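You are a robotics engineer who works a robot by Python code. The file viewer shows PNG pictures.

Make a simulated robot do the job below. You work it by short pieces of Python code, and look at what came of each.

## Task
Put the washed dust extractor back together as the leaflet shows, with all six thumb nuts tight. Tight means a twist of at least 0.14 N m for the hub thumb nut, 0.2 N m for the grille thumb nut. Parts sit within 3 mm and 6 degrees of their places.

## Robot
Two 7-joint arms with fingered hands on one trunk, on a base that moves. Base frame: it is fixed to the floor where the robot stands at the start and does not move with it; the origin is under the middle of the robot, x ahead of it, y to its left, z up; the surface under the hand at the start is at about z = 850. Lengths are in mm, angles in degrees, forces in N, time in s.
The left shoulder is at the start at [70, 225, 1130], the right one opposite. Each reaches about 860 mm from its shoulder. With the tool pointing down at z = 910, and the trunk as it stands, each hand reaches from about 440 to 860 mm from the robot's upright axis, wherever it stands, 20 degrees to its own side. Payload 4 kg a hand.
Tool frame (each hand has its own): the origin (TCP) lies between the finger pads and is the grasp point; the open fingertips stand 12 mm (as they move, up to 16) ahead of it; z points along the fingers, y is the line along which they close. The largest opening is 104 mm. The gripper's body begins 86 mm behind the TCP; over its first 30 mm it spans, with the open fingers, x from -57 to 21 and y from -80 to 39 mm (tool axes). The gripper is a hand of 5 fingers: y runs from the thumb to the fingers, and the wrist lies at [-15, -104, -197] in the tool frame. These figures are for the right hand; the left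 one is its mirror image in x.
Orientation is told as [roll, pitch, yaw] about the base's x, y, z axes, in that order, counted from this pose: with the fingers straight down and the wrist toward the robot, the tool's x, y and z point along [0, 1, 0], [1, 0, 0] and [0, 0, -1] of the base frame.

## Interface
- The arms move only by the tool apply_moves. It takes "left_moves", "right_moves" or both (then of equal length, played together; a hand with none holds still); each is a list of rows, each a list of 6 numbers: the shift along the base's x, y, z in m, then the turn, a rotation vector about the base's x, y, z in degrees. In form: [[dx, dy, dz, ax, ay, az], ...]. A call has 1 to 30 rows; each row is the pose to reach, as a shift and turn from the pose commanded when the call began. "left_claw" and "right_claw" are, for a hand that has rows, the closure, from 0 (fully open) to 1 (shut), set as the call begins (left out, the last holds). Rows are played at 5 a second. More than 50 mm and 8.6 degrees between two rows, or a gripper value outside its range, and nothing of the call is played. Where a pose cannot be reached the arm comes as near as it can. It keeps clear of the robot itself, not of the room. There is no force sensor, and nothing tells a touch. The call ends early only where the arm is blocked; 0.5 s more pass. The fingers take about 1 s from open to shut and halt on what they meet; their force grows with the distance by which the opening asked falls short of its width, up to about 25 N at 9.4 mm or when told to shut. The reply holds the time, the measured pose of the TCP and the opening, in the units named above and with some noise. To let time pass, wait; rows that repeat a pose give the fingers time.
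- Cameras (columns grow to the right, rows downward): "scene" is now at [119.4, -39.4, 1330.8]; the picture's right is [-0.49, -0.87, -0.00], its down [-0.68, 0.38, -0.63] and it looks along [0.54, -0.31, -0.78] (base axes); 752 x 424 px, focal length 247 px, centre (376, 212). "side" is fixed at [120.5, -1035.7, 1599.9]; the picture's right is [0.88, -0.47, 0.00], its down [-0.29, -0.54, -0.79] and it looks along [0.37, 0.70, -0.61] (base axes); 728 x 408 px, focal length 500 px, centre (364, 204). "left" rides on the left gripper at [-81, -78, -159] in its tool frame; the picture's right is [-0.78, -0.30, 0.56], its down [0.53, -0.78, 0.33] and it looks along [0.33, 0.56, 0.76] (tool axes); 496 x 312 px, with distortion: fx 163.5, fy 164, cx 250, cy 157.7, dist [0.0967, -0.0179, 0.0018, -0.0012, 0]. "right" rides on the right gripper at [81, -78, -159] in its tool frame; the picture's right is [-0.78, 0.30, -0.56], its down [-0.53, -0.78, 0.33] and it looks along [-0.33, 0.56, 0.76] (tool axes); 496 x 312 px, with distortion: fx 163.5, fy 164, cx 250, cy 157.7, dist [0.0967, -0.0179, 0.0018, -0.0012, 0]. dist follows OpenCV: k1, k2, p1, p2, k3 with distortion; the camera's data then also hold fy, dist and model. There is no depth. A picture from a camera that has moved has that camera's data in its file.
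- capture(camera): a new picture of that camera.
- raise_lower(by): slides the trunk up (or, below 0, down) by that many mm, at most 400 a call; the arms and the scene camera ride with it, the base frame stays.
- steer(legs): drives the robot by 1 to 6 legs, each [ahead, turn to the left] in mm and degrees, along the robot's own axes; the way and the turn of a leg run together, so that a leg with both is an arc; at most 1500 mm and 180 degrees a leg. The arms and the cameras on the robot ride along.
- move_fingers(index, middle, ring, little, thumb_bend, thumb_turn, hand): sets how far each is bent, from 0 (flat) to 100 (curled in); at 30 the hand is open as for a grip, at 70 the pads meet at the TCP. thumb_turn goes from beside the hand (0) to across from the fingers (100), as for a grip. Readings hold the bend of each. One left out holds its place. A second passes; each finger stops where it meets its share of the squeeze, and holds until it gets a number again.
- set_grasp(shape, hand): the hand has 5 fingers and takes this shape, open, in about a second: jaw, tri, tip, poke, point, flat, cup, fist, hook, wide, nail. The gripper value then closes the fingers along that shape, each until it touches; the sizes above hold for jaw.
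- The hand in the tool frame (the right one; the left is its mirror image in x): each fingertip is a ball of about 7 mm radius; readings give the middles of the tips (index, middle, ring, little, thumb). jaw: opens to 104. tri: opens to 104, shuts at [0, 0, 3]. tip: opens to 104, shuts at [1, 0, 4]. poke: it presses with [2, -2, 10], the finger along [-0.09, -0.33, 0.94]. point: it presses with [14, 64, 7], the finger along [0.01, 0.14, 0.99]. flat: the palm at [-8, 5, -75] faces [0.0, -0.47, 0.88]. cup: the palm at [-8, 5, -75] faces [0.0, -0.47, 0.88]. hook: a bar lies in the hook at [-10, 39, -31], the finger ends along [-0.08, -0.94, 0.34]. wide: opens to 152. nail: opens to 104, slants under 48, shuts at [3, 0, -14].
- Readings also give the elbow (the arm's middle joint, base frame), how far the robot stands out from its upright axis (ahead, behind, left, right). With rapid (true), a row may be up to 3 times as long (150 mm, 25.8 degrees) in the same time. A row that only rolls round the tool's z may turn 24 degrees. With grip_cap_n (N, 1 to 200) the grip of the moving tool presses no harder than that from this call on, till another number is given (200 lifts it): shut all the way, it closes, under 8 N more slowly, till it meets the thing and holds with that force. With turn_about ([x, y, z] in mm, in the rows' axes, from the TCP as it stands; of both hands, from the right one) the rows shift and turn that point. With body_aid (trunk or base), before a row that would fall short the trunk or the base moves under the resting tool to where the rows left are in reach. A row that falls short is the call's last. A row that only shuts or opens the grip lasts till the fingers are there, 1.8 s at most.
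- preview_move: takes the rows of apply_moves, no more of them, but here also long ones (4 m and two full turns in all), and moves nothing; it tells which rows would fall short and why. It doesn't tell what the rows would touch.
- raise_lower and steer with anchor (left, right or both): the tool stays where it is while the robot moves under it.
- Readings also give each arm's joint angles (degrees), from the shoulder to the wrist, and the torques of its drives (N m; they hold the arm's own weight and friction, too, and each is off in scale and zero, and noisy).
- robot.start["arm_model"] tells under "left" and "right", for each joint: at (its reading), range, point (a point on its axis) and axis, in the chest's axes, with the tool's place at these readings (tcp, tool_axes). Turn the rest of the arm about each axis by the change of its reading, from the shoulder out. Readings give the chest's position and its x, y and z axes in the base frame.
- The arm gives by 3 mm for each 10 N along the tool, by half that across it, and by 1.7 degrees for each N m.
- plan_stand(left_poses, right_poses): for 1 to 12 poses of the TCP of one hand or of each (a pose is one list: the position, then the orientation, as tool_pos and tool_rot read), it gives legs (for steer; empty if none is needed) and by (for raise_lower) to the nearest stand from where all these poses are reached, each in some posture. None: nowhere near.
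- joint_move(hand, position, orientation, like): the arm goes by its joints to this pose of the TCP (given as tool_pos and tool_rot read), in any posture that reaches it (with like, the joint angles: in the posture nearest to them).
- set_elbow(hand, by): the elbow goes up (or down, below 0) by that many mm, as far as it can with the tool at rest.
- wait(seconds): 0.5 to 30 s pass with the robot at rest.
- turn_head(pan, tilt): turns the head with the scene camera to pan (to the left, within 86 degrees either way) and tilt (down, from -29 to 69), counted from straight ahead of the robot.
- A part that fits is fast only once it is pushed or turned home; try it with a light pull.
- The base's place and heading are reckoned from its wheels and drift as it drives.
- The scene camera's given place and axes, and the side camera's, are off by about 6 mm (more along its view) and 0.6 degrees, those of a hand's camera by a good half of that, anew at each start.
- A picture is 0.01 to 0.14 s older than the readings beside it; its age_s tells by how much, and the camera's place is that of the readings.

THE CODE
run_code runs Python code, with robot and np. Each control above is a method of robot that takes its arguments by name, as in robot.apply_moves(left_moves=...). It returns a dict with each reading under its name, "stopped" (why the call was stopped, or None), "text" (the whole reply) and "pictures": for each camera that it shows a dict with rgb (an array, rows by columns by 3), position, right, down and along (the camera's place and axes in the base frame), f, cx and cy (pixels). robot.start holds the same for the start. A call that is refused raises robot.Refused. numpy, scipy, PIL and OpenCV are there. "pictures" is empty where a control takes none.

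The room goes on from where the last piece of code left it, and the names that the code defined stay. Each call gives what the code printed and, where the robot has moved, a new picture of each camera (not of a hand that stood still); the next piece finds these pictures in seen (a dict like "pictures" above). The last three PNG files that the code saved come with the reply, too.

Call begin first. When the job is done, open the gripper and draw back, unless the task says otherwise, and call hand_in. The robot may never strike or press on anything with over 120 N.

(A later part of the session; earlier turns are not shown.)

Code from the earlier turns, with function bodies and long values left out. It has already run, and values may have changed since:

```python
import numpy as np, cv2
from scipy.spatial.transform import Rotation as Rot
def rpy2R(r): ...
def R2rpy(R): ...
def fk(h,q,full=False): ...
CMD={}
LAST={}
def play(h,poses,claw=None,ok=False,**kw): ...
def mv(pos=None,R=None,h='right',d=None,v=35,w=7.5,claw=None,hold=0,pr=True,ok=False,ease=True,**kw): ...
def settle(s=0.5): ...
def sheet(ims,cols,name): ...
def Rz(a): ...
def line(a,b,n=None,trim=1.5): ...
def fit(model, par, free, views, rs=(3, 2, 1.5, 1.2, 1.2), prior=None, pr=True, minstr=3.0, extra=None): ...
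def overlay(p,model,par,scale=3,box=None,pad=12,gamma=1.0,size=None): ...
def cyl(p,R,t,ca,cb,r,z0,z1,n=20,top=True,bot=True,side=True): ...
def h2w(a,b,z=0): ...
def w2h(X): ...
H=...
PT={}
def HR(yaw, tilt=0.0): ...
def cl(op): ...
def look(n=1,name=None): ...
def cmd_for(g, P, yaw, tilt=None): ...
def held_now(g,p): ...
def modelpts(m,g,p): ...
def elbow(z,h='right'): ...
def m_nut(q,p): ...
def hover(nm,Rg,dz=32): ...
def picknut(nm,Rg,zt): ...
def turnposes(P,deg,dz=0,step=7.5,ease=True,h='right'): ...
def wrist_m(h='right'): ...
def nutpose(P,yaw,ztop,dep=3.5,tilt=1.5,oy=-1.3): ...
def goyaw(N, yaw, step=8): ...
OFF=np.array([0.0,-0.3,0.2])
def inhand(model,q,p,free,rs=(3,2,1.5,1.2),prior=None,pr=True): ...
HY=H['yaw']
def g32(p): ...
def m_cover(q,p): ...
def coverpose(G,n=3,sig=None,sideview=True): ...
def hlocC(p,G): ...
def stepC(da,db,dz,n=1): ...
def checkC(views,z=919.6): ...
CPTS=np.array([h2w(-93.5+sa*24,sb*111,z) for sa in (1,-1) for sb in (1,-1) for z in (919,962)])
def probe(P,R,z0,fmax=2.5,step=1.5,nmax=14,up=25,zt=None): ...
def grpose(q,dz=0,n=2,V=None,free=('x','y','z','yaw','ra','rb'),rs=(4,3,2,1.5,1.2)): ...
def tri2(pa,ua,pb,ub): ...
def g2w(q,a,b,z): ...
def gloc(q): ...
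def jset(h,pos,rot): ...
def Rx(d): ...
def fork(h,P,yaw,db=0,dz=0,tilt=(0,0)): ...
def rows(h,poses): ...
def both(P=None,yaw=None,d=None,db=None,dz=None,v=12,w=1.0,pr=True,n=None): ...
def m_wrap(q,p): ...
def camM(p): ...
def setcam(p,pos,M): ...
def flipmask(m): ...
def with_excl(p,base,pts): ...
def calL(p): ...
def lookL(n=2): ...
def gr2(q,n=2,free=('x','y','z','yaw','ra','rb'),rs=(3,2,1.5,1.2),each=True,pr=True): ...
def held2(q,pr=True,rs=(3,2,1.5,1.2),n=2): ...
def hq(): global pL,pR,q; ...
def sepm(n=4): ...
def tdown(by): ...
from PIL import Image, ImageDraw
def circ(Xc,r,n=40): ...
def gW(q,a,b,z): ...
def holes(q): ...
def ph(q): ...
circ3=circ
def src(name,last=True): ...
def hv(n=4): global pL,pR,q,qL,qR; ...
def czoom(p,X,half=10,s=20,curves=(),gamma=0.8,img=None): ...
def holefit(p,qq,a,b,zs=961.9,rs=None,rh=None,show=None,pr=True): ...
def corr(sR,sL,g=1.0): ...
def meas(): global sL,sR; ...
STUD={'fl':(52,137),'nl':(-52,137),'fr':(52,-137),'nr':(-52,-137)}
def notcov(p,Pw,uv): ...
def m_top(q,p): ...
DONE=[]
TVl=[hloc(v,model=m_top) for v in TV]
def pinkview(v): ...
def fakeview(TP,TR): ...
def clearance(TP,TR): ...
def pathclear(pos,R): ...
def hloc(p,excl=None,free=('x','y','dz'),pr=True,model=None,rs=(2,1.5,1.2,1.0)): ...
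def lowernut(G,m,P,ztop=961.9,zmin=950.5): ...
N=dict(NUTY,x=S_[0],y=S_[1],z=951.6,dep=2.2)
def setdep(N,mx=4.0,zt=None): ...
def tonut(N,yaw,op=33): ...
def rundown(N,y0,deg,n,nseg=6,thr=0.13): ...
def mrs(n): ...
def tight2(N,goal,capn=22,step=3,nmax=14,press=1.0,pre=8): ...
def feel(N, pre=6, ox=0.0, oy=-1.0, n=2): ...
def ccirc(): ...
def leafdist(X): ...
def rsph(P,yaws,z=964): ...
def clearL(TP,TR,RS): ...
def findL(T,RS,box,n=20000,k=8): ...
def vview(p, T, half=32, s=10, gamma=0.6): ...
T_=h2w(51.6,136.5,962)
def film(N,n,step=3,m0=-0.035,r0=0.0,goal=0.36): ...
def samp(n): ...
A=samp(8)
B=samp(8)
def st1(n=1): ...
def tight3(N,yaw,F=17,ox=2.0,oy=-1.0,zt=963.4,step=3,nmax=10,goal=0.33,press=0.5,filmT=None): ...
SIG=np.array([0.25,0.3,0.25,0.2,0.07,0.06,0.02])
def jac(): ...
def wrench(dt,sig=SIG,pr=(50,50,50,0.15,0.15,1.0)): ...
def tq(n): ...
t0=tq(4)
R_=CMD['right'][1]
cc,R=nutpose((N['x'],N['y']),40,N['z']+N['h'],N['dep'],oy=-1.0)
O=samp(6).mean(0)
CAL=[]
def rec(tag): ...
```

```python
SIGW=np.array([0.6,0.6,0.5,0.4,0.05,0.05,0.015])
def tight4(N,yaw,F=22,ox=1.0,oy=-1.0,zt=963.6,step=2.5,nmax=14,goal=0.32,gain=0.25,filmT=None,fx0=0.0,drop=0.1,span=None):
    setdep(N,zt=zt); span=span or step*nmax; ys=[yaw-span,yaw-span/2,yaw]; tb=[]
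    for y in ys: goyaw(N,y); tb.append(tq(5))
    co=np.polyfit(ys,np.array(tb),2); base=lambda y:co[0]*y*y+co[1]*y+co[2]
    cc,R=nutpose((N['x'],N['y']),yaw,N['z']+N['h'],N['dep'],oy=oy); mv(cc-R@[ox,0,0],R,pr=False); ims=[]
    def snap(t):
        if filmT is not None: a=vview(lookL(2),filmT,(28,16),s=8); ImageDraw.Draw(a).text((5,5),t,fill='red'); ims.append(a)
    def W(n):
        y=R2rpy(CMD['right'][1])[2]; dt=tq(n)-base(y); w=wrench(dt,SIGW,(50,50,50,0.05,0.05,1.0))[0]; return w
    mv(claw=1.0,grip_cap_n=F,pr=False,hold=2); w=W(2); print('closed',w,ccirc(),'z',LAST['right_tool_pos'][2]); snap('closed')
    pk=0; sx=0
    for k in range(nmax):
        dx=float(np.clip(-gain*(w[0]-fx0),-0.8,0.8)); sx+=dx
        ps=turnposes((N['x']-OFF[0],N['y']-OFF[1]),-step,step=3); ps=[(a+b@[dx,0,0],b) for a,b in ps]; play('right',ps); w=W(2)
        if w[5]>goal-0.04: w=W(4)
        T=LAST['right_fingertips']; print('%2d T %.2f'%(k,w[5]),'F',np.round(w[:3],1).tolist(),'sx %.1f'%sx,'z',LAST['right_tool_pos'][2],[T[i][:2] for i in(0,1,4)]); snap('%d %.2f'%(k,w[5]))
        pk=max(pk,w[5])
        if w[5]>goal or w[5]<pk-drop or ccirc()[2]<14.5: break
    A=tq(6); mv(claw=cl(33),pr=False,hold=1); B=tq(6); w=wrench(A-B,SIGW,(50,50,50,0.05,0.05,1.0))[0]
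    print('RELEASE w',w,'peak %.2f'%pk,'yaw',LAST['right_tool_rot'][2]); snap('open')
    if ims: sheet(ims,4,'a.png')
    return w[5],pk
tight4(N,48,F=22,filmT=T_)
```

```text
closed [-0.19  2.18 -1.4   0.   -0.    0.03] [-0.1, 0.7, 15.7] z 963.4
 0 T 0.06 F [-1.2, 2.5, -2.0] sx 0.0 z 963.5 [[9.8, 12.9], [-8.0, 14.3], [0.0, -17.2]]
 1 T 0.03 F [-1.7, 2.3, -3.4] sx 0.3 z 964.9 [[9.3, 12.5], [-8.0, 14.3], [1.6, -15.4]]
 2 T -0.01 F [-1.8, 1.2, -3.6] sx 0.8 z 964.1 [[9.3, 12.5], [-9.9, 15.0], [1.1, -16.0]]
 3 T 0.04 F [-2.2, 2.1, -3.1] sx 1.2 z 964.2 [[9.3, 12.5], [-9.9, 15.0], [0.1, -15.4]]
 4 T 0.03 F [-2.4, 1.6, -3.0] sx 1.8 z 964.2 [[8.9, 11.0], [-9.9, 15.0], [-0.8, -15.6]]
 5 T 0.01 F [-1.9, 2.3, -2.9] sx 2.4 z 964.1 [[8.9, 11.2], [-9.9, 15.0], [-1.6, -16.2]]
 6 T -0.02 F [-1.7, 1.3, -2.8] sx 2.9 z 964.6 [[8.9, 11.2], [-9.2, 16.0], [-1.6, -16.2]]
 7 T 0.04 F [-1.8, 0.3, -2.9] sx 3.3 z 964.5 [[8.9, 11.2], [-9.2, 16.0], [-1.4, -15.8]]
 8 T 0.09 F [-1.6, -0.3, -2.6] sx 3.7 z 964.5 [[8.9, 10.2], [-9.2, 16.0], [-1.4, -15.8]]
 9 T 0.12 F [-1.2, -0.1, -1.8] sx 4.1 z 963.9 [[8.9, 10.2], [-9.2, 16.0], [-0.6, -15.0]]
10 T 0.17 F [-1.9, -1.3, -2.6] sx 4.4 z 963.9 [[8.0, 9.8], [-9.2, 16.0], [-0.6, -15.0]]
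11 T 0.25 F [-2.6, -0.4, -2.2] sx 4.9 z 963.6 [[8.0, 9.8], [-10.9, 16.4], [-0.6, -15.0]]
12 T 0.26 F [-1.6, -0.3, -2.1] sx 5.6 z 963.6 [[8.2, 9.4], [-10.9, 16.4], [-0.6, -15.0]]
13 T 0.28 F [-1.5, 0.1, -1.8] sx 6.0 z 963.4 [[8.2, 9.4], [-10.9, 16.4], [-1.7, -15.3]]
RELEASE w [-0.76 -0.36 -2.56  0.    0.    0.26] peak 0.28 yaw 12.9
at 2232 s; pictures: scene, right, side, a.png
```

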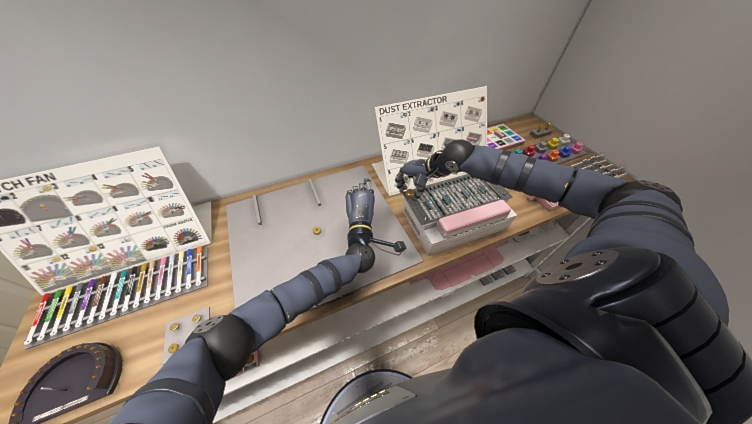

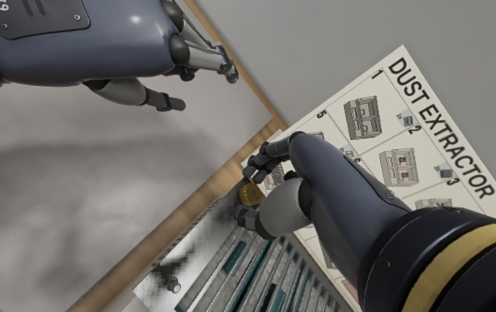

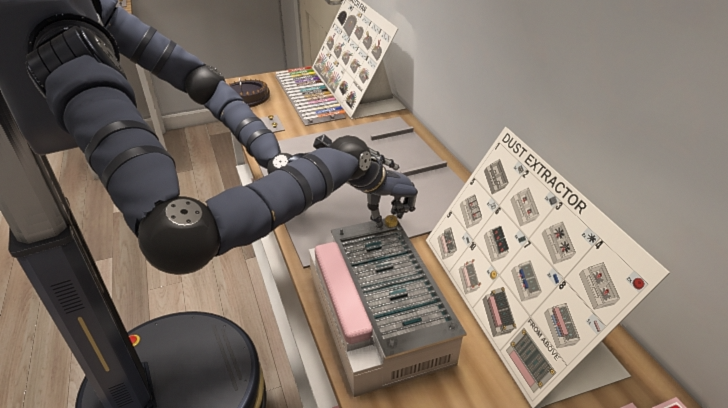

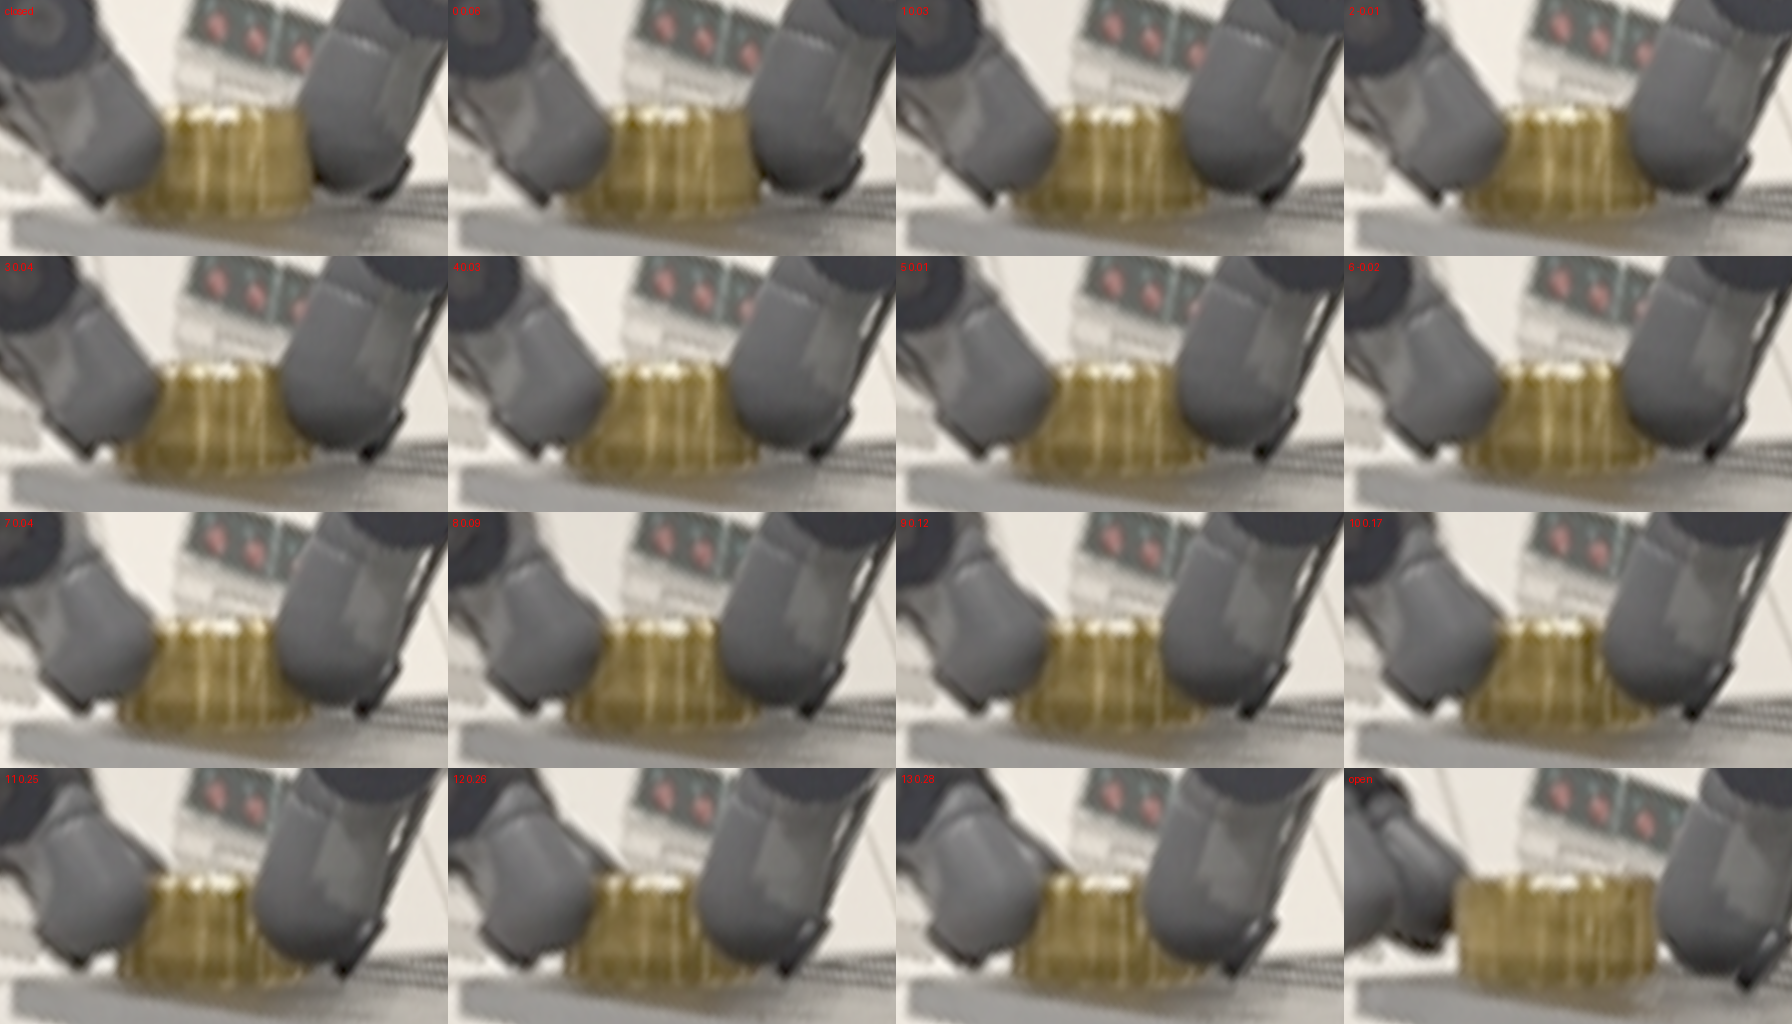

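```python
tight4(N,48,F=22,ox=-2.5,filmT=T_,nmax=15,goal=0.33)
```

```text
closed [-2.31  0.75 -0.84 -0.   -0.    0.03] [-5.7, 0.2, 17.2] z 963.9
 0 T 0.01 F [-2.7, -0.0, -1.1] sx 0.6 z 964.9 [[9.0, 6.0], [-8.8, 16.7], [-0.6, -14.0]]
 1 T 0.03 F [-3.1, 1.7, -1.3] sx 1.3 z 964.3 [[8.1, 5.3], [-10.1, 17.0], [-0.6, -14.0]]
 2 T 0.04 F [-2.7, 1.5, -0.7] sx 2.0 z 964.2 [[8.1, 5.3], [-10.1, 17.0], [-0.7, -13.6]]
 3 T 0.03 F [-2.4, 2.2, 0.5] sx 2.7 z 964.5 [[7.7, 5.6], [-10.1, 17.0], [-1.7, -14.2]]
 4 T 0.03 F [-2.1, 2.8, 0.3] sx 3.3 z 964.6 [[7.9, 3.5], [-10.1, 17.0], [-1.7, -14.2]]
 5 T 0.00 F [-1.6, 1.5, 0.1] sx 3.8 z 964.5 [[8.1, 4.7], [-10.1, 17.0], [-3.5, -13.2]]
 6 T 0.10 F [-0.8, 2.0, -1.2] sx 4.2 z 964.3 [[7.8, 4.0], [-10.1, 17.0], [-3.5, -13.2]]
 7 T 0.12 F [0.2, 2.2, -1.8] sx 4.4 z 964.2 [[8.6, 4.3], [-9.1, 17.2], [-2.2, -13.3]]
 8 T 0.18 F [-0.9, 3.1, -0.1] sx 4.4 z 963.2 [[8.6, 4.3], [-5.1, 17.1], [-1.6, -12.9]]
 9 T 0.17 F [2.0, 2.6, -1.0] sx 4.6 z 964.8 [[9.3, 3.9], [-9.0, 17.1], [-0.4, -12.9]]
10 T 0.14 F [1.3, 1.5, -0.8] sx 4.1 z 964.7 [[9.3, 3.9], [-9.0, 17.1], [-0.7, -12.9]]
11 T 0.15 F [1.1, 2.4, 0.2] sx 3.8 z 964.7 [[7.6, 4.1], [-8.6, 18.2], [-0.7, -12.9]]
12 T 0.11 F [-3.6, -1.3, -2.1] sx 3.5 z 964.9 [[5.9, 2.6], [-10.0, 15.0], [4.9, -8.7]]
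13 T 0.07 F [-3.0, -2.4, -1.1] sx 4.3 z 965.0 [[6.0, 0.9], [-7.5, 16.2], [4.4, -9.0]]
RELEASE w [-3.59 -1.73 -0.23  0.    0.   -0.01] peak 0.18 yaw 13.0
at 2266 s; pictures: scene, side, a.png
```

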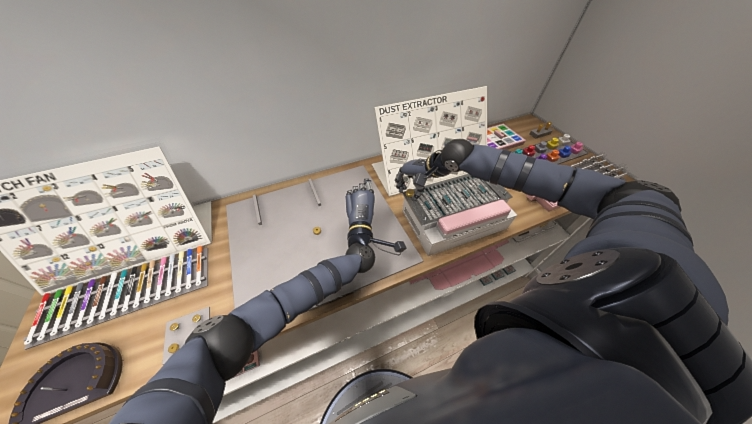

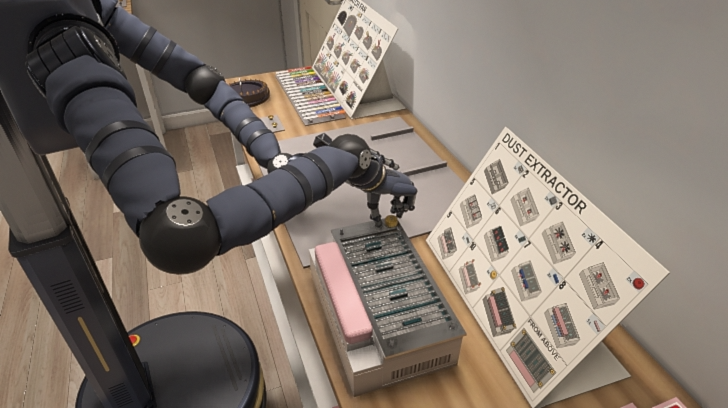

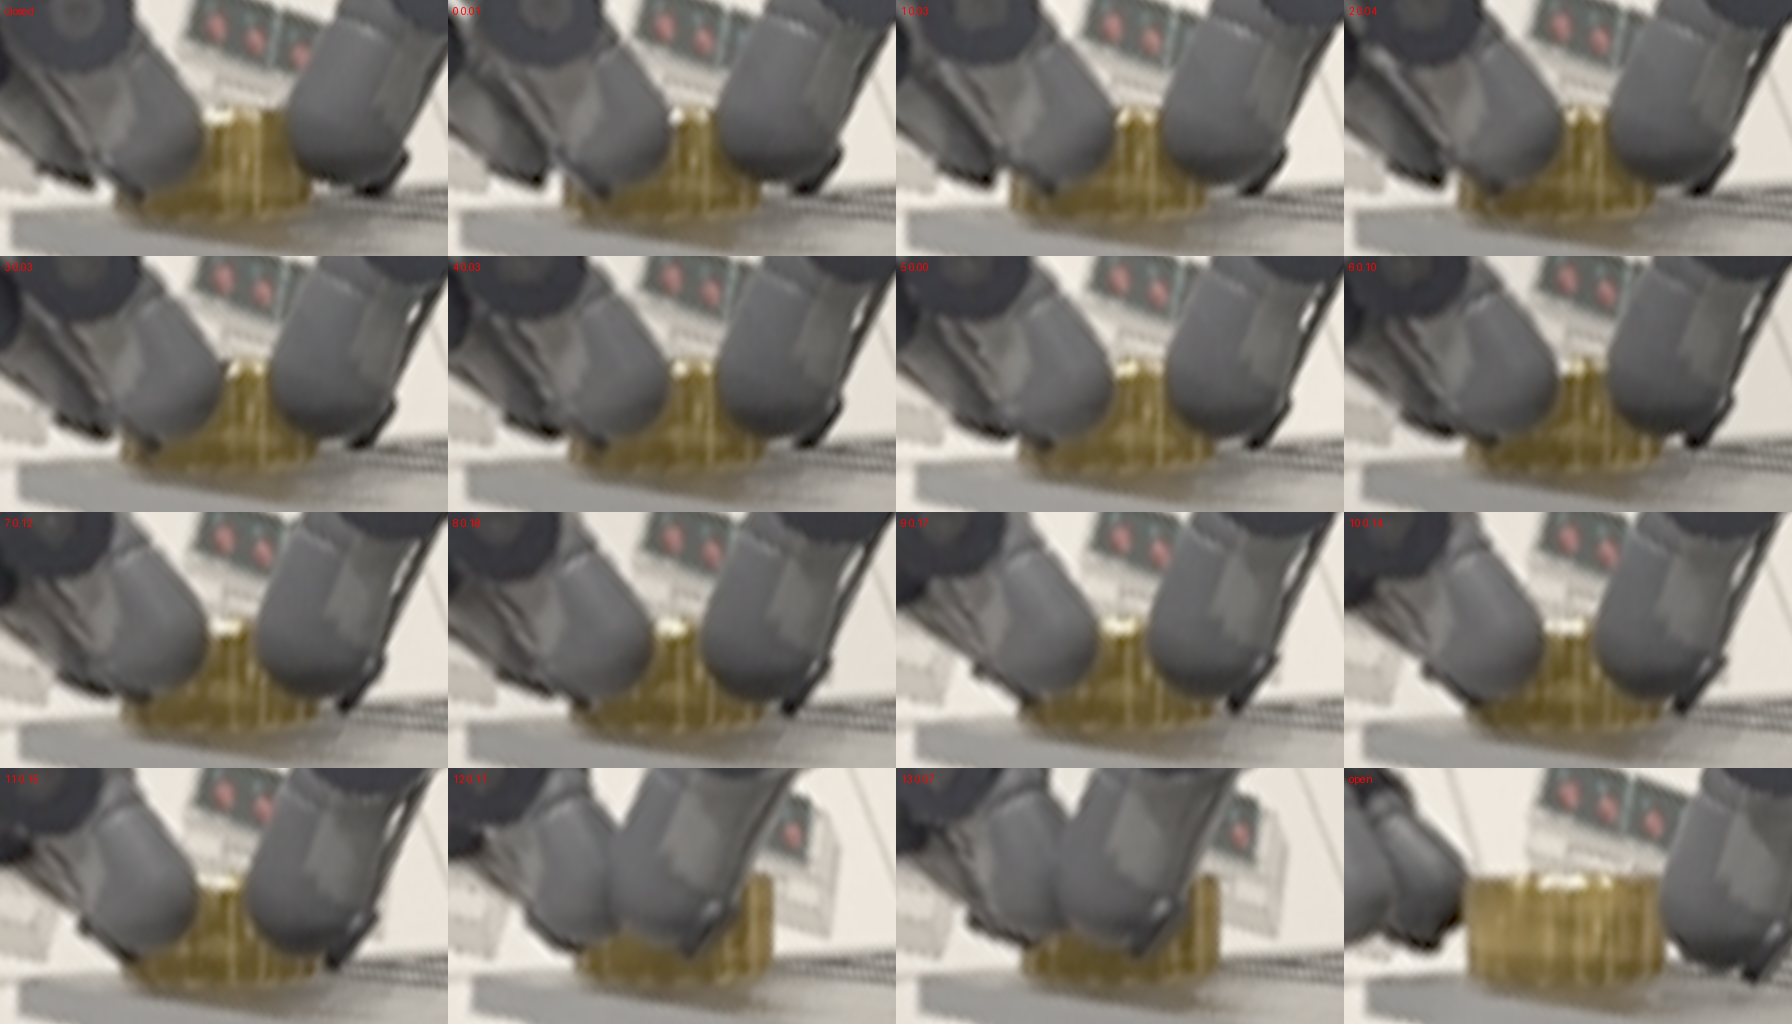

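```python
tight4(N,70,F=25,ox=1.3,filmT=None,nmax=22,step=3,goal=0.32,gain=0.08,drop=9)
p=look(2); hloc(p,modelpts(m_nut,N,p))
```

```text
closed [-1.63 -1.25 -1.55  0.   -0.   -0.03] [-2.7, -1.9, 15.7] z 964.2
 0 T -0.00 F [-2.3, -1.9, -0.9] sx 0.1 z 964.2 [[6.9, 10.0], [-5.3, 13.3], [-0.8, -17.5]]
 1 T 0.00 F [-4.2, -2.2, -2.4] sx 0.3 z 964.4 [[6.9, 10.0], [-8.5, 13.7], [-1.8, -18.1]]
 2 T 0.13 F [-5.0, -2.0, -2.7] sx 0.6 z 964.4 [[7.7, 8.4], [-8.5, 13.7], [-3.2, -17.9]]
 3 T 0.14 F [-1.5, -1.5, -2.5] sx 1.0 z 963.3 [[7.9, 9.1], [-5.6, 13.8], [-2.0, -17.9]]
 4 T 0.11 F [2.7, 1.0, -1.7] sx 1.2 z 964.8 [[9.2, 10.1], [-10.9, 11.9], [-0.2, -17.0]]
 5 T 0.19 F [2.2, 1.1, -1.6] sx 0.9 z 964.8 [[9.2, 10.1], [-10.9, 11.9], [-0.8, -16.7]]
 6 T 0.25 F [1.9, 1.3, -1.5] sx 0.8 z 964.7 [[11.1, 8.9], [-9.2, 11.4], [-1.7, -17.0]]
 7 T 0.28 F [-3.1, 0.5, -1.2] sx 0.6 z 965.0 [[8.7, 10.5], [-9.9, 11.9], [-0.9, -17.1]]
 8 T 0.17 F [3.3, -1.7, -1.6] sx 0.9 z 965.7 [[5.6, 13.1], [-8.8, 8.5], [3.1, -17.5]]
 9 T 0.25 F [-1.1, -2.5, 0.2] sx 0.6 z 964.3 [[1.7, 13.8], [-8.8, 8.5], [-0.6, -18.5]]
10 T -0.03 F [0.4, -2.4, -0.0] sx 0.7 z 965.4 [[7.4, 13.0], [-10.8, 10.0], [-2.5, -17.3]]
11 T -0.05 F [0.4, -1.8, -1.5] sx 0.7 z 964.8 [[11.0, 13.5], [-9.9, 4.4], [0.6, -15.8]]
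12 T -0.01 F [3.0, 0.2, -0.8] sx 0.6 z 964.3 [[7.8, 13.9], [-9.3, 6.8], [-2.3, -15.8]]
13 T -0.02 F [3.9, 0.4, 1.0] sx 0.4 z 964.3 [[12.3, 12.9], [-8.7, 6.6], [-1.7, -16.0]]
14 T 0.08 F [2.2, 0.0, 0.9] sx 0.1 z 964.3 [[10.8, 12.6], [-8.9, 6.0], [-2.7, -15.5]]
15 T 0.16 F [2.8, -0.4, 0.5] sx -0.1 z 965.0 [[10.8, 12.6], [-9.5, 7.3], [-2.7, -15.5]]
16 T 0.23 F [2.4, 0.8, 1.1] sx -0.3 z 964.9 [[10.8, 12.6], [-9.5, 7.3], [-3.2, -16.2]]
17 T 0.31 F [2.1, 1.0, 0.2] sx -0.5 z 964.4 [[10.8, 12.6], [-9.5, 7.3], [-1.9, -14.5]]
18 T 0.34 F [1.6, 2.2, -0.0] sx -0.7 z 964.4 [[10.8, 12.6], [-9.2, 7.6], [-3.7, -14.1]]
RELEASE w [ 3.56  0.89 -0.85  0.   -0.01  0.29] peak 0.34 yaw 12.9
hloc [0.99, -1.86, 0.43] dyaw 0.00 n 72 res 0.29
at 2310 s; pictures: scene, right, side
```

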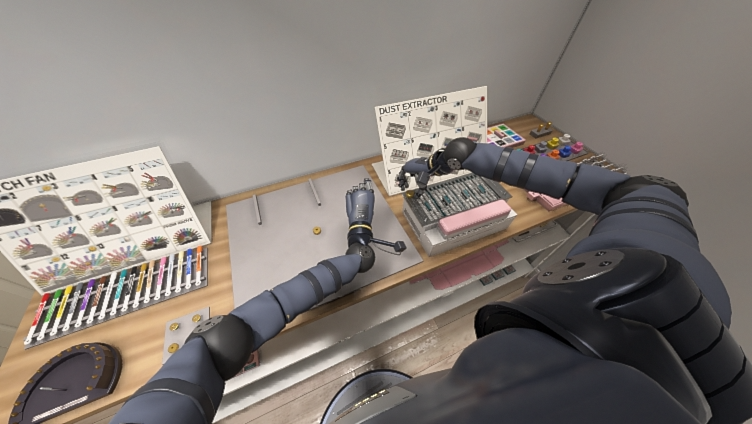

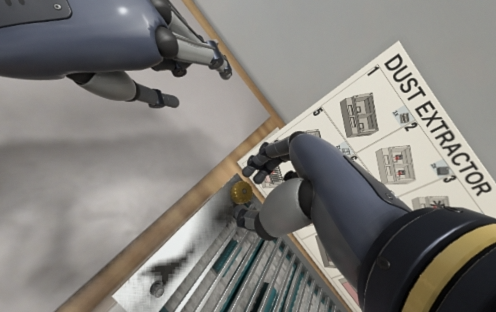

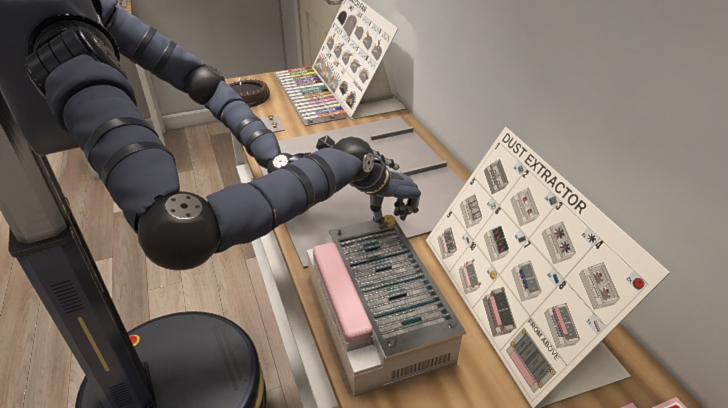

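```python
print(src('h2w')[-1][1] if src('h2w') else h2w, src('w2h')[-1][1] if src('w2h') else '')
DONE.append('fl'); NUTS={'fl':dict(N)}
mv(d=(0,0,10),v=6,pr=False); mv(d=(0,0,30),v=20,pr=False)
# left hand back out of the way
mv(d=(0,0,70),h='left',v=20,pr=False); mv((560,-100,1090),rpy2R([5,-30,-20]),h='left',v=30,pr=False); mv((520,300,1130),HR(0),h='left',v=40)
def survey(poses=(((52,137),60),((-20,100),10),((-52,-100),0),((20,-60),-35)),upd_=True):
    global HY,CPTS,SV
    SV=[]
    for ab,y in poses:
        mv(h2w(*ab,1010),HR(y),pr=False,v=30); SV.append(look(2))
    qh=fit(m_top,dict(H,dz=0),['x','y','yaw','dz'],SV,rs=(4,3,2,1.5,1.2))
    print('moved',np.round([qh['x']-H['x'],qh['y']-H['y'],qh['yaw']-H['yaw']],2))
    if upd_:
        H.update(x=qh['x'],y=qh['y'],yaw=qh['yaw']); HY=qh['yaw']
        CPTS=np.array([h2w(-94.2+sa*24,sb*111,z) for sa in (1,-1) for sb in (1,-1) for z in (919,965)])
    return qh
H_old=dict(H)
qh=survey(upd_=False)
sheet([overlay(v,m_top,qh,size=800,gamma=0.8) for v in SV],2,'a.png')
```

```text
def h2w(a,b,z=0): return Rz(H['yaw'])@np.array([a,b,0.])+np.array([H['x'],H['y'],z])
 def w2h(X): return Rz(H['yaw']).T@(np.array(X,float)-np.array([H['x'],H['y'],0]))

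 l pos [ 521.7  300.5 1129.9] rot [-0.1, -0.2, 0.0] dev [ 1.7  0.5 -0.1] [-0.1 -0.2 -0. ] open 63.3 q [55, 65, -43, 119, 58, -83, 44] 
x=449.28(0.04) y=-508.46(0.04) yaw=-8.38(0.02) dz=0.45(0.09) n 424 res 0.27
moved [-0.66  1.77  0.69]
at 2327 s; pictures: scene, right, left, side, a.png
```

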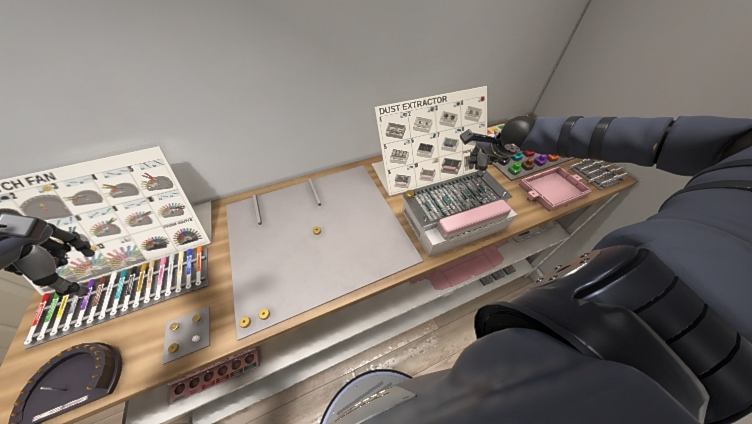

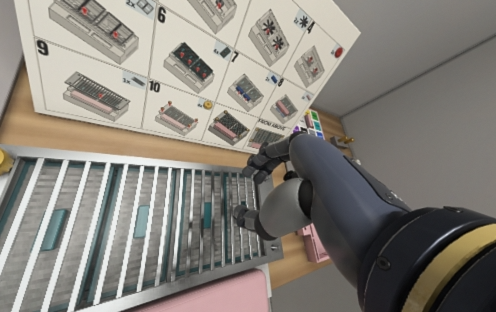

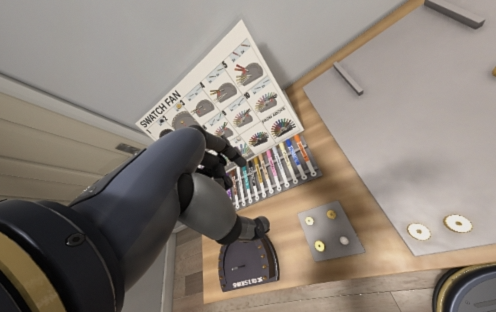

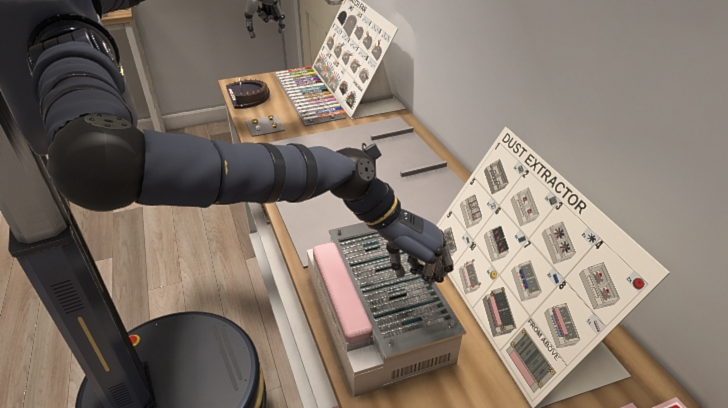

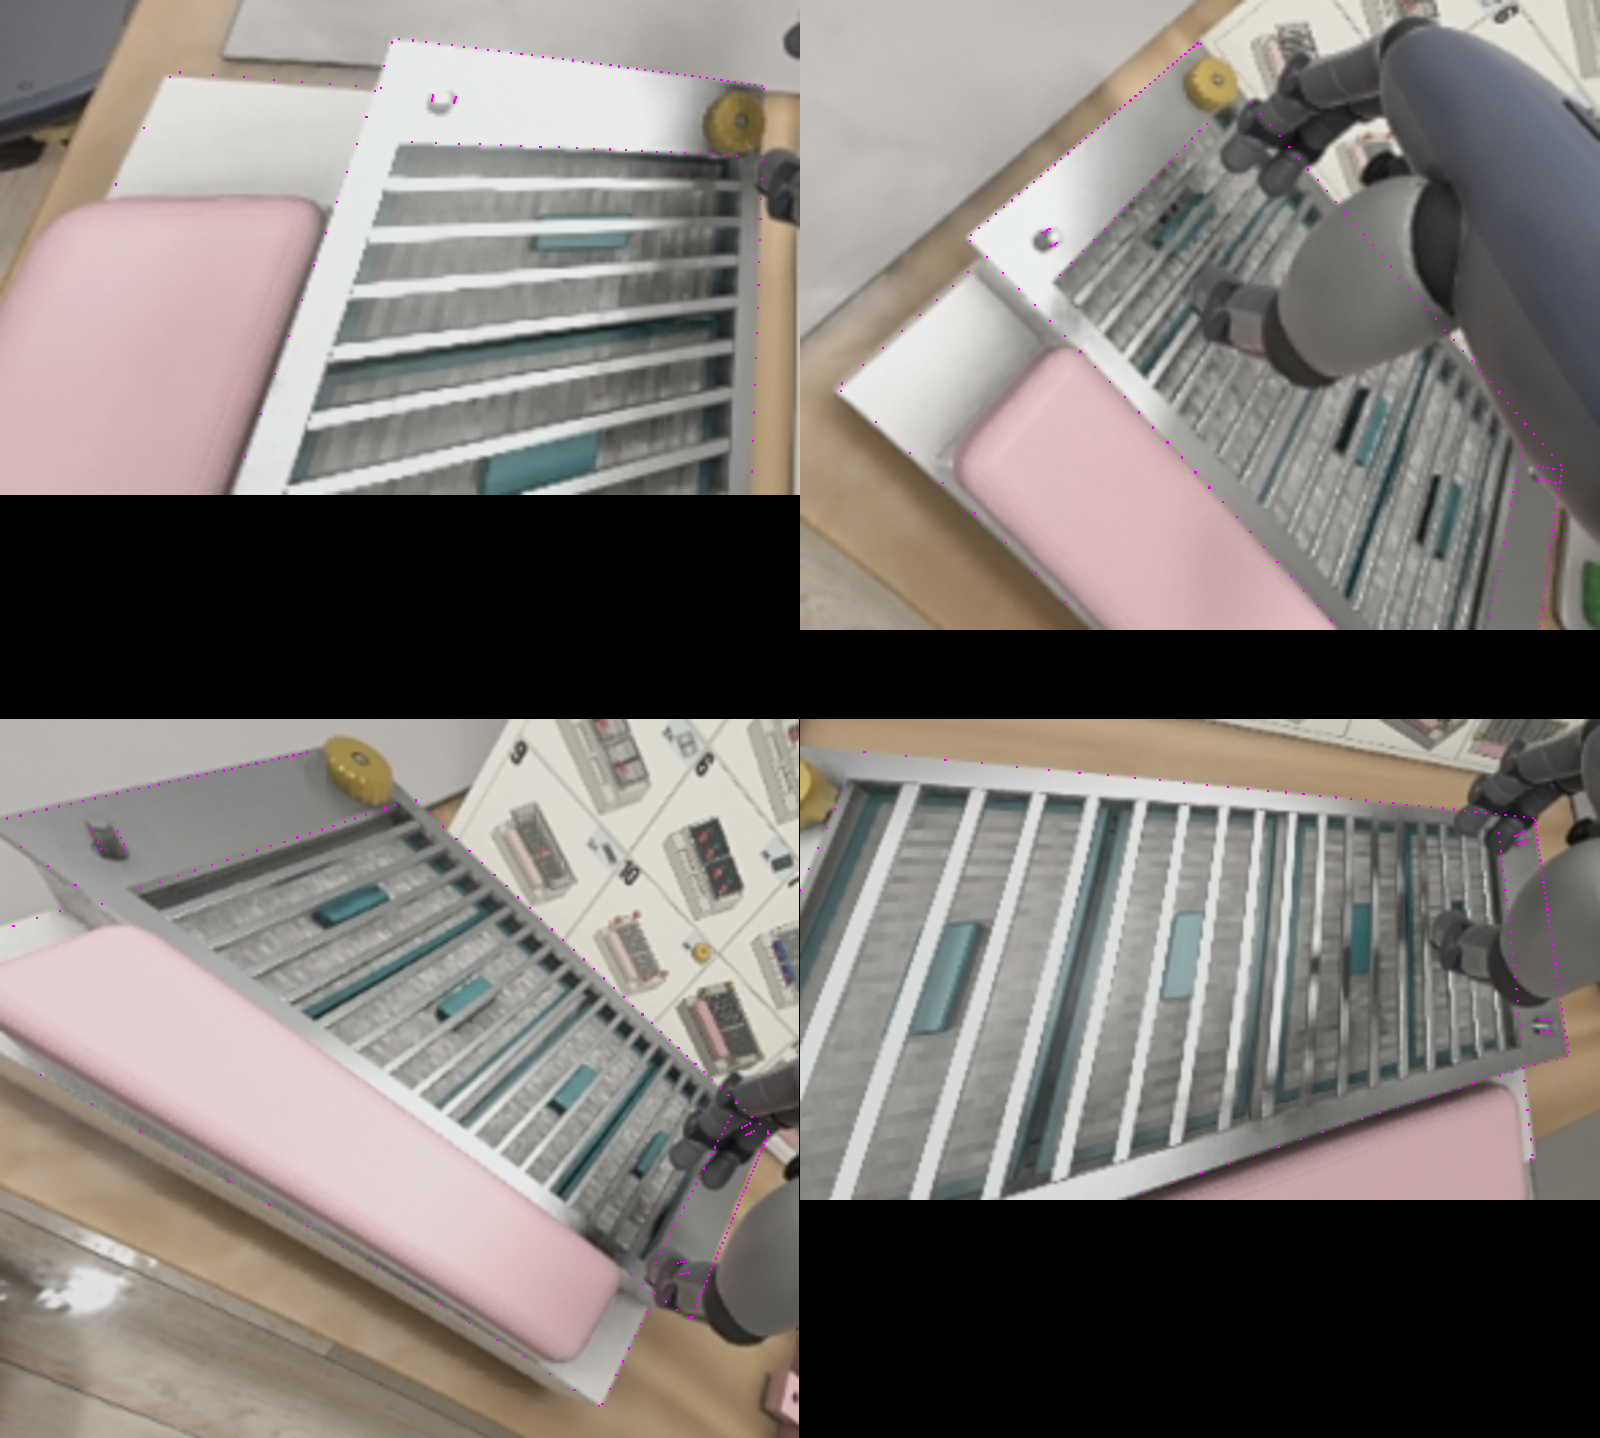

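```python
def setH(qh):
    global HY,CPTS
    H.update(x=qh['x'],y=qh['y'],yaw=qh['yaw']); HY=qh['yaw']
    CPTS=np.array([h2w(-94.2+sa*24,sb*111,z) for sa in (1,-1) for sb in (1,-1) for z in (919,965)])
setH(qh)
SVl=[hloc(v) for v in SV]
def m_studs(q,p):
    R=Rz(q['yaw']); t=np.array([q['x'],q['y'],0]); s=[]
    for nm,(a,b) in STUD.items():
        if nm not in DONE: s+=cyl(p,R,t,a,b,2.95,951,960.8,8,top=False,bot=False)
    return R,t,s,m_top(dict(H,dz=0),p)[3]
def m_deck(q,p):
    R=Rz(q['yaw']); t=np.array([q['x'],q['y'],0])
    s=[line((-H['fa'],H['kb'],H['zk']),(-H['fa'],-H['kb'],H['zk']),40)]
    for sg in(1,-1): s+=[line((-H['fa'],sg*H['kb'],H['zk']),(-H['oa'],sg*H['kb'],H['zk']),16)]
    return R,t,s,m_top(dict(H,dz=0),p)[3]
for mm in (m_studs,m_deck):
    for VV,H0 in ((SVl,H),(TVl,H_old)):
        z=fit(mm,dict(H0),['x','y','yaw'],VV,rs=(2,1.5,1.2),pr=False); print(mm.__name__,np.round([z[k]-H0[k] for k in('x','y','yaw')],2),z['_n'],round(z['_res'],2))
mv((505,-440,1040),HR(0),v=25,pr=False); print(LAST['right_joint angles']); elbow(1170)
mv((590,-110,960),HR(30,1.5),v=35)
q2,p=hover('y3',HR(30,1.5)); PT['y3'].update(x=q2['x'],y=q2['y'])
```

```text
hloc [-0.0, 0.47, -0.57] dyaw 0.00 n 98 res 0.14
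hloc [0.56, -0.15, 0.03] dyaw 0.00 n 116 res 0.19
hloc [-0.21, -1.27, -0.16] dyaw 0.00 n 119 res 0.10
hloc [-0.06, -0.14, -0.22] dyaw 0.00 n 81 res 0.16
m_studs [1.3  1.05 0.31] 19 0.09
m_studs [-0.29 -0.54  0.01] 78 0.34
m_deck [-0.14 -0.95  0.1 ] 120 0.18
m_deck [-0.11 -0.18  0.05] 243 0.16
[19.6, 82.0, -24.9, 108.7, 64.9, -54.0, 27.5]
elbow [107.7, -531.5, 1180.5] r pos [ 504.8 -439.4 1042.3] rot [0.0, -0.1, -0.1] dev [-0.2  0.6  2.3] [-0.  -0.1 -0.1] open 34.0 q [7, 68, -1, 109, 59, -67, 19] 
 r pos [ 588.6 -109.   961.1] rot [-0.2, -1.3, 29.6] dev [-1.4  1.   1.1] [-0.27  0.07 -0.4 ] open 34.0 q [38, 26, -40, 96, 37, -71, 11] 
 r pos [600.1 -91.2 894.1] rot [-0.2, -1.3, 29.6] dev [-2.08 -0.55  0.57] [-0.27  0.07 -0.4 ] open 36.8 q [35, 22, -43, 86, 33, -62, 9] 
x=601.68(0.12) y=-91.58(0.13) n 49 res 0.21
at 2335 s; pictures: scene, right, side
```

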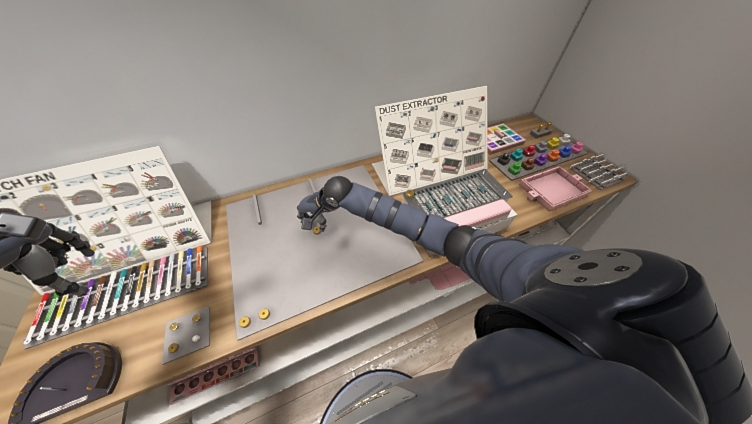

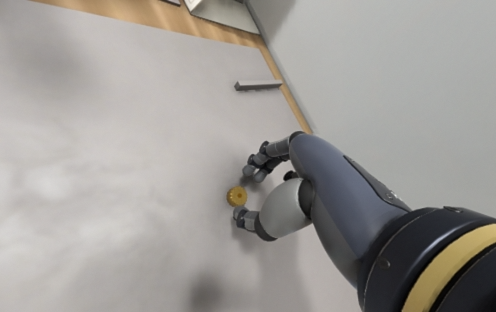

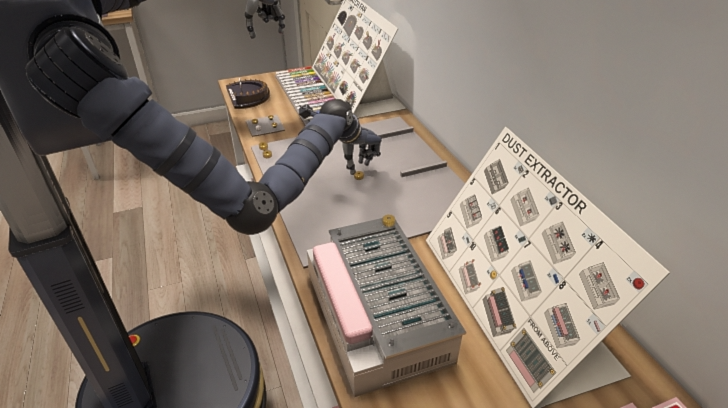

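```python
G,m,p,p0=picknut('y3',HR(30,1.5),8.3)
mv(d=(0,0,125),v=25,pr=False)
mv((505,-440,1030),Rz(-20)@CMD['right'][1],v=30); print(LAST['right_elbow'])
def overnut(nm,hy):
    global G,m
    S_=h2w(*STUD[nm],0)
    c,Rc=cmd_for(dict(G,ra=0,rb=0),(S_[0],S_[1],998),hy-30); mv(c,Rc,v=25)
    p=look(3); G,m=inhand(m_nut,G,p,['x','y','z','ra','rb'],prior=dict(z=0.3,ra=2,rb=2))
    pl=hloc(p,modelpts(m,G,p)); a,b=STUD[nm]
    im=czoom(pl,h2w(a,b,958),half=14,s=20,curves=[(circ3(h2w(a,b,961.9),2.2),'red'),(circ3(h2w(a,b,949.8),4),'lime')])
    c,Rc=cmd_for(dict(G,ra=0,rb=0),(S_[0],S_[1],967),hy-30); mv(c,Rc,v=8)
    p=look(3); pl=hloc(p,modelpts(m,G,p)); X,e=held_now(G,pl); print(w2h(X),e)
    sheet([im,overlay(pl,m_top,dict(H,dz=0),size=700,gamma=0.8),overlay(p,m,G,size=400,gamma=0.7,pad=16)],3,'a.png')
    return S_
S_=overnut('nr',20)
```

```text
x=601.64(0.13) y=-92.37(0.12) n 52 res 0.24
rel [-1.79 -1.07  3.55]
dev [-1.22  0.77  0.39] [601.82 -91.17 870.22]
 r pos [601.1 -89.9 870.6] rot [-0.2, -1.3, 29.6] dev [-1.94  2.04  0.77] [-0.27  0.07 -0.4 ] open 14.2 q [34, 21, -43, 83, 32, -58, 8] 
[[9.9, 11.4, 4.4], [-9.1, 13.7, 4.5], [-25.6, -6.2, -60.1], [-35.9, -7.4, -65.7], [-0.2, -18.7, 3.1]]
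x=601.49(0.17) y=-92.19(0.16) n 30 res 0.18
{'x': np.float64(-0.27), 'y': np.float64(-1.02), 'z': np.float64(-13.45), 'yaw': 0}
x=-0.39(0.47) y=-1.23(0.31) z=-13.48(0.39) ra=0.47(1.59) rb=2.12(1.64) n 32 res 0.10
 r pos [ 502.3 -440.2 1032.4] rot [-0.2, -1.1, 9.9] dev [-2.7 -0.2  2.4] [-0.27  0.36 -0.1 ] open 14.8 q [4, 67, 2, 106, 66, -63, 4] 
[97.9, -528.6, 1175.5]
 r pos [ 378.3 -634.8 1012.3] rot [-0.2, -1.4, 19.7] dev [-0.18  0.19  1.02] [-0.02 -0.05  0.11] open 13.7 q [-24, 61, 45, 80, 90, -75, -50] 
x=-0.86(0.40) y=-1.09(0.28) z=-13.51(0.30) ra=0.66(1.36) rb=3.12(1.38) n 29 res 0.15
hloc [-0.14, -1.17, 0.49] dyaw 0.00 n 143 res 0.16
 r pos [ 378.  -635.   980.8] rot [-0.2, -1.4, 19.7] dev [-0.92  0.2   0.49] [-0.02 -0.05  0.11] open 13.4 q [-23, 59, 41, 79, 89, -72, -53] 
hloc [-0.3, -0.58, -0.04] dyaw 0.00 n 102 res 0.18
[ -53.52 -136.81  967.01] [-9.88  3.12  0.54]
at 2351 s; pictures: scene, right, side
```

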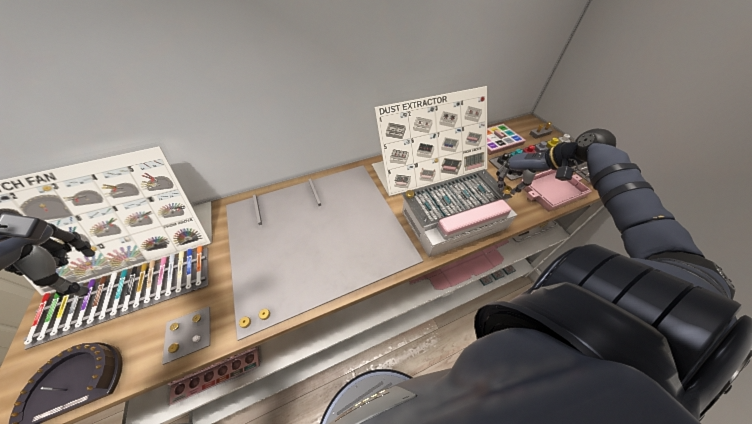

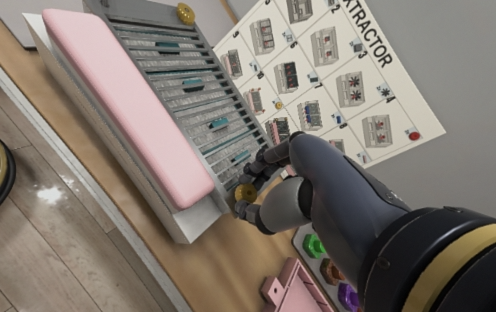

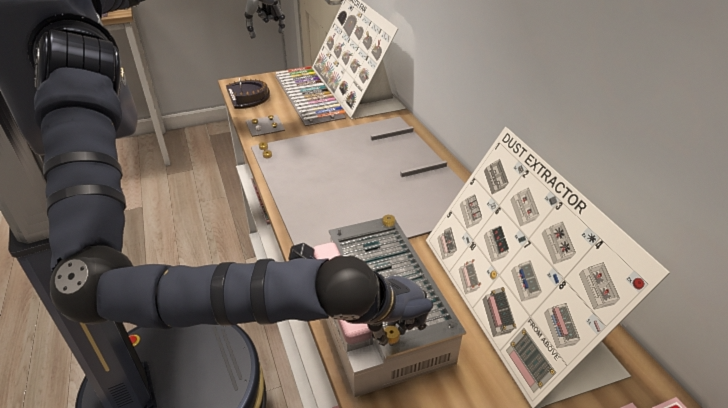

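View /workdir/runs/start0/a.png

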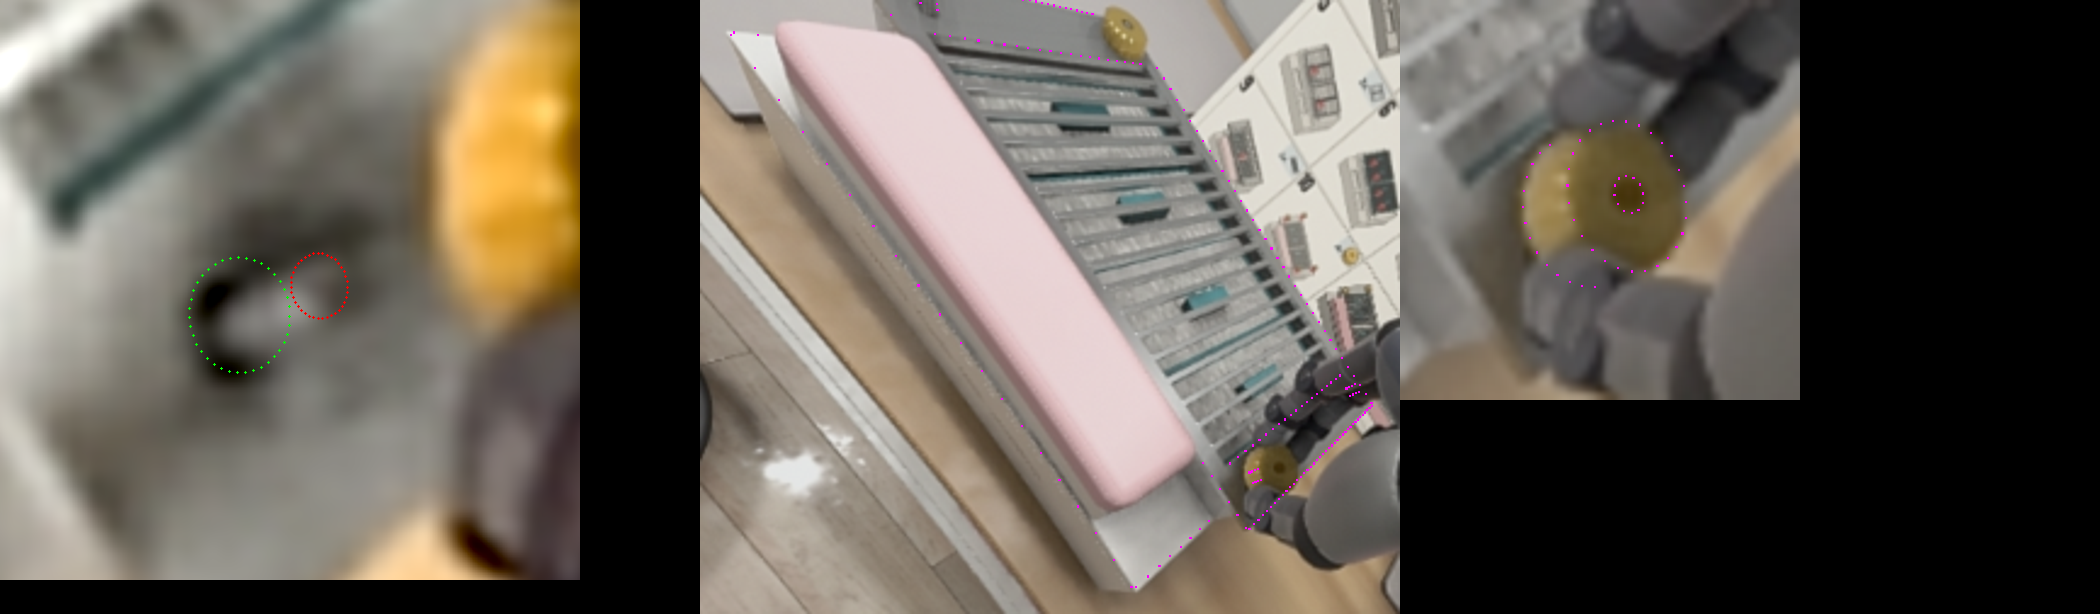

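```python
S2=S_+[-0.2,-0.35,0]
G1,X,p=lowernut(G,m,S2)
```

```text
servo err [1.29, -0.74, -1.92] yaw 0.00 tilt [3.12, 0.54]
 servo err [0.52, -0.41, -0.11] yaw 0.00 tilt [3.11, 0.61]
 servo err [-0.66, 0.44, 0.14] yaw 0.00 tilt [3.09, 0.65]
 servo err [-0.22, 0.15, -0.64] yaw 0.00 tilt [3.02, 0.64]
 [-52.17, -137.4, 964.25] [-9.98  3.51  1.42] dev [-1.11 -0.23  0.55] inhand [-1.0, -1.0, -13.5] res 0.12 open 13.4
 [-52.24, -137.26, 962.82] [-10.     3.27   1.42] dev [-1.21 -0.08  0.62] inhand [-1.0, -0.9, -13.5] res 0.12 open 13.4
 [-52.7, -137.48, 961.7] [-9.97  3.21  0.4 ] dev [-1.67 -0.02  1.  ] inhand [-0.9, -1.1, -13.5] res 0.11 open 13.4
 [-52.55, -137.75, 960.09] [-9.9   3.55  1.08] dev [-1.51 -0.42  0.89] inhand [-1.0, -1.1, -13.5] res 0.10 open 13.4
 [-52.6, -137.76, 958.59] [-9.99  3.25  1.47] dev [-1.64 -0.46  0.89] inhand [-0.9, -1.0, -13.5] res 0.10 open 13.4
 [-52.23, -138.2, 957.21] [-9.88  3.6   1.14] dev [-1.22 -0.87  1.01] inhand [-1.0, -1.1, -13.5] res 0.10 open 13.4
 [-53.03, -137.9, 956.29] [-9.95  3.3   0.67] dev [-1.99 -0.3   1.6 ] inhand [-1.0, -1.2, -13.5] res 0.17 open 13.4
 [-52.4, -138.13, 954.24] [-10.04   3.24  -0.68] dev [-1.35 -0.23  1.04] inhand [-1.0, -1.6, -13.5] res 0.21 open 13.4
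 [-52.37, -138.17, 953.14] [-9.96  3.31  1.11] dev [-1.2  -0.44  1.45] inhand [-1.1, -1.5, -13.5] res 0.25 open 13.4
 [-52.28, -138.03, 953.09] [-10.     2.72   0.8 ] dev [-1.35 -0.32  2.9 ] inhand [-0.9, -1.4, -13.5] res 0.21 open 13.4
raw dz 2.9
at 2357 s; pictures: scene, right, side
```

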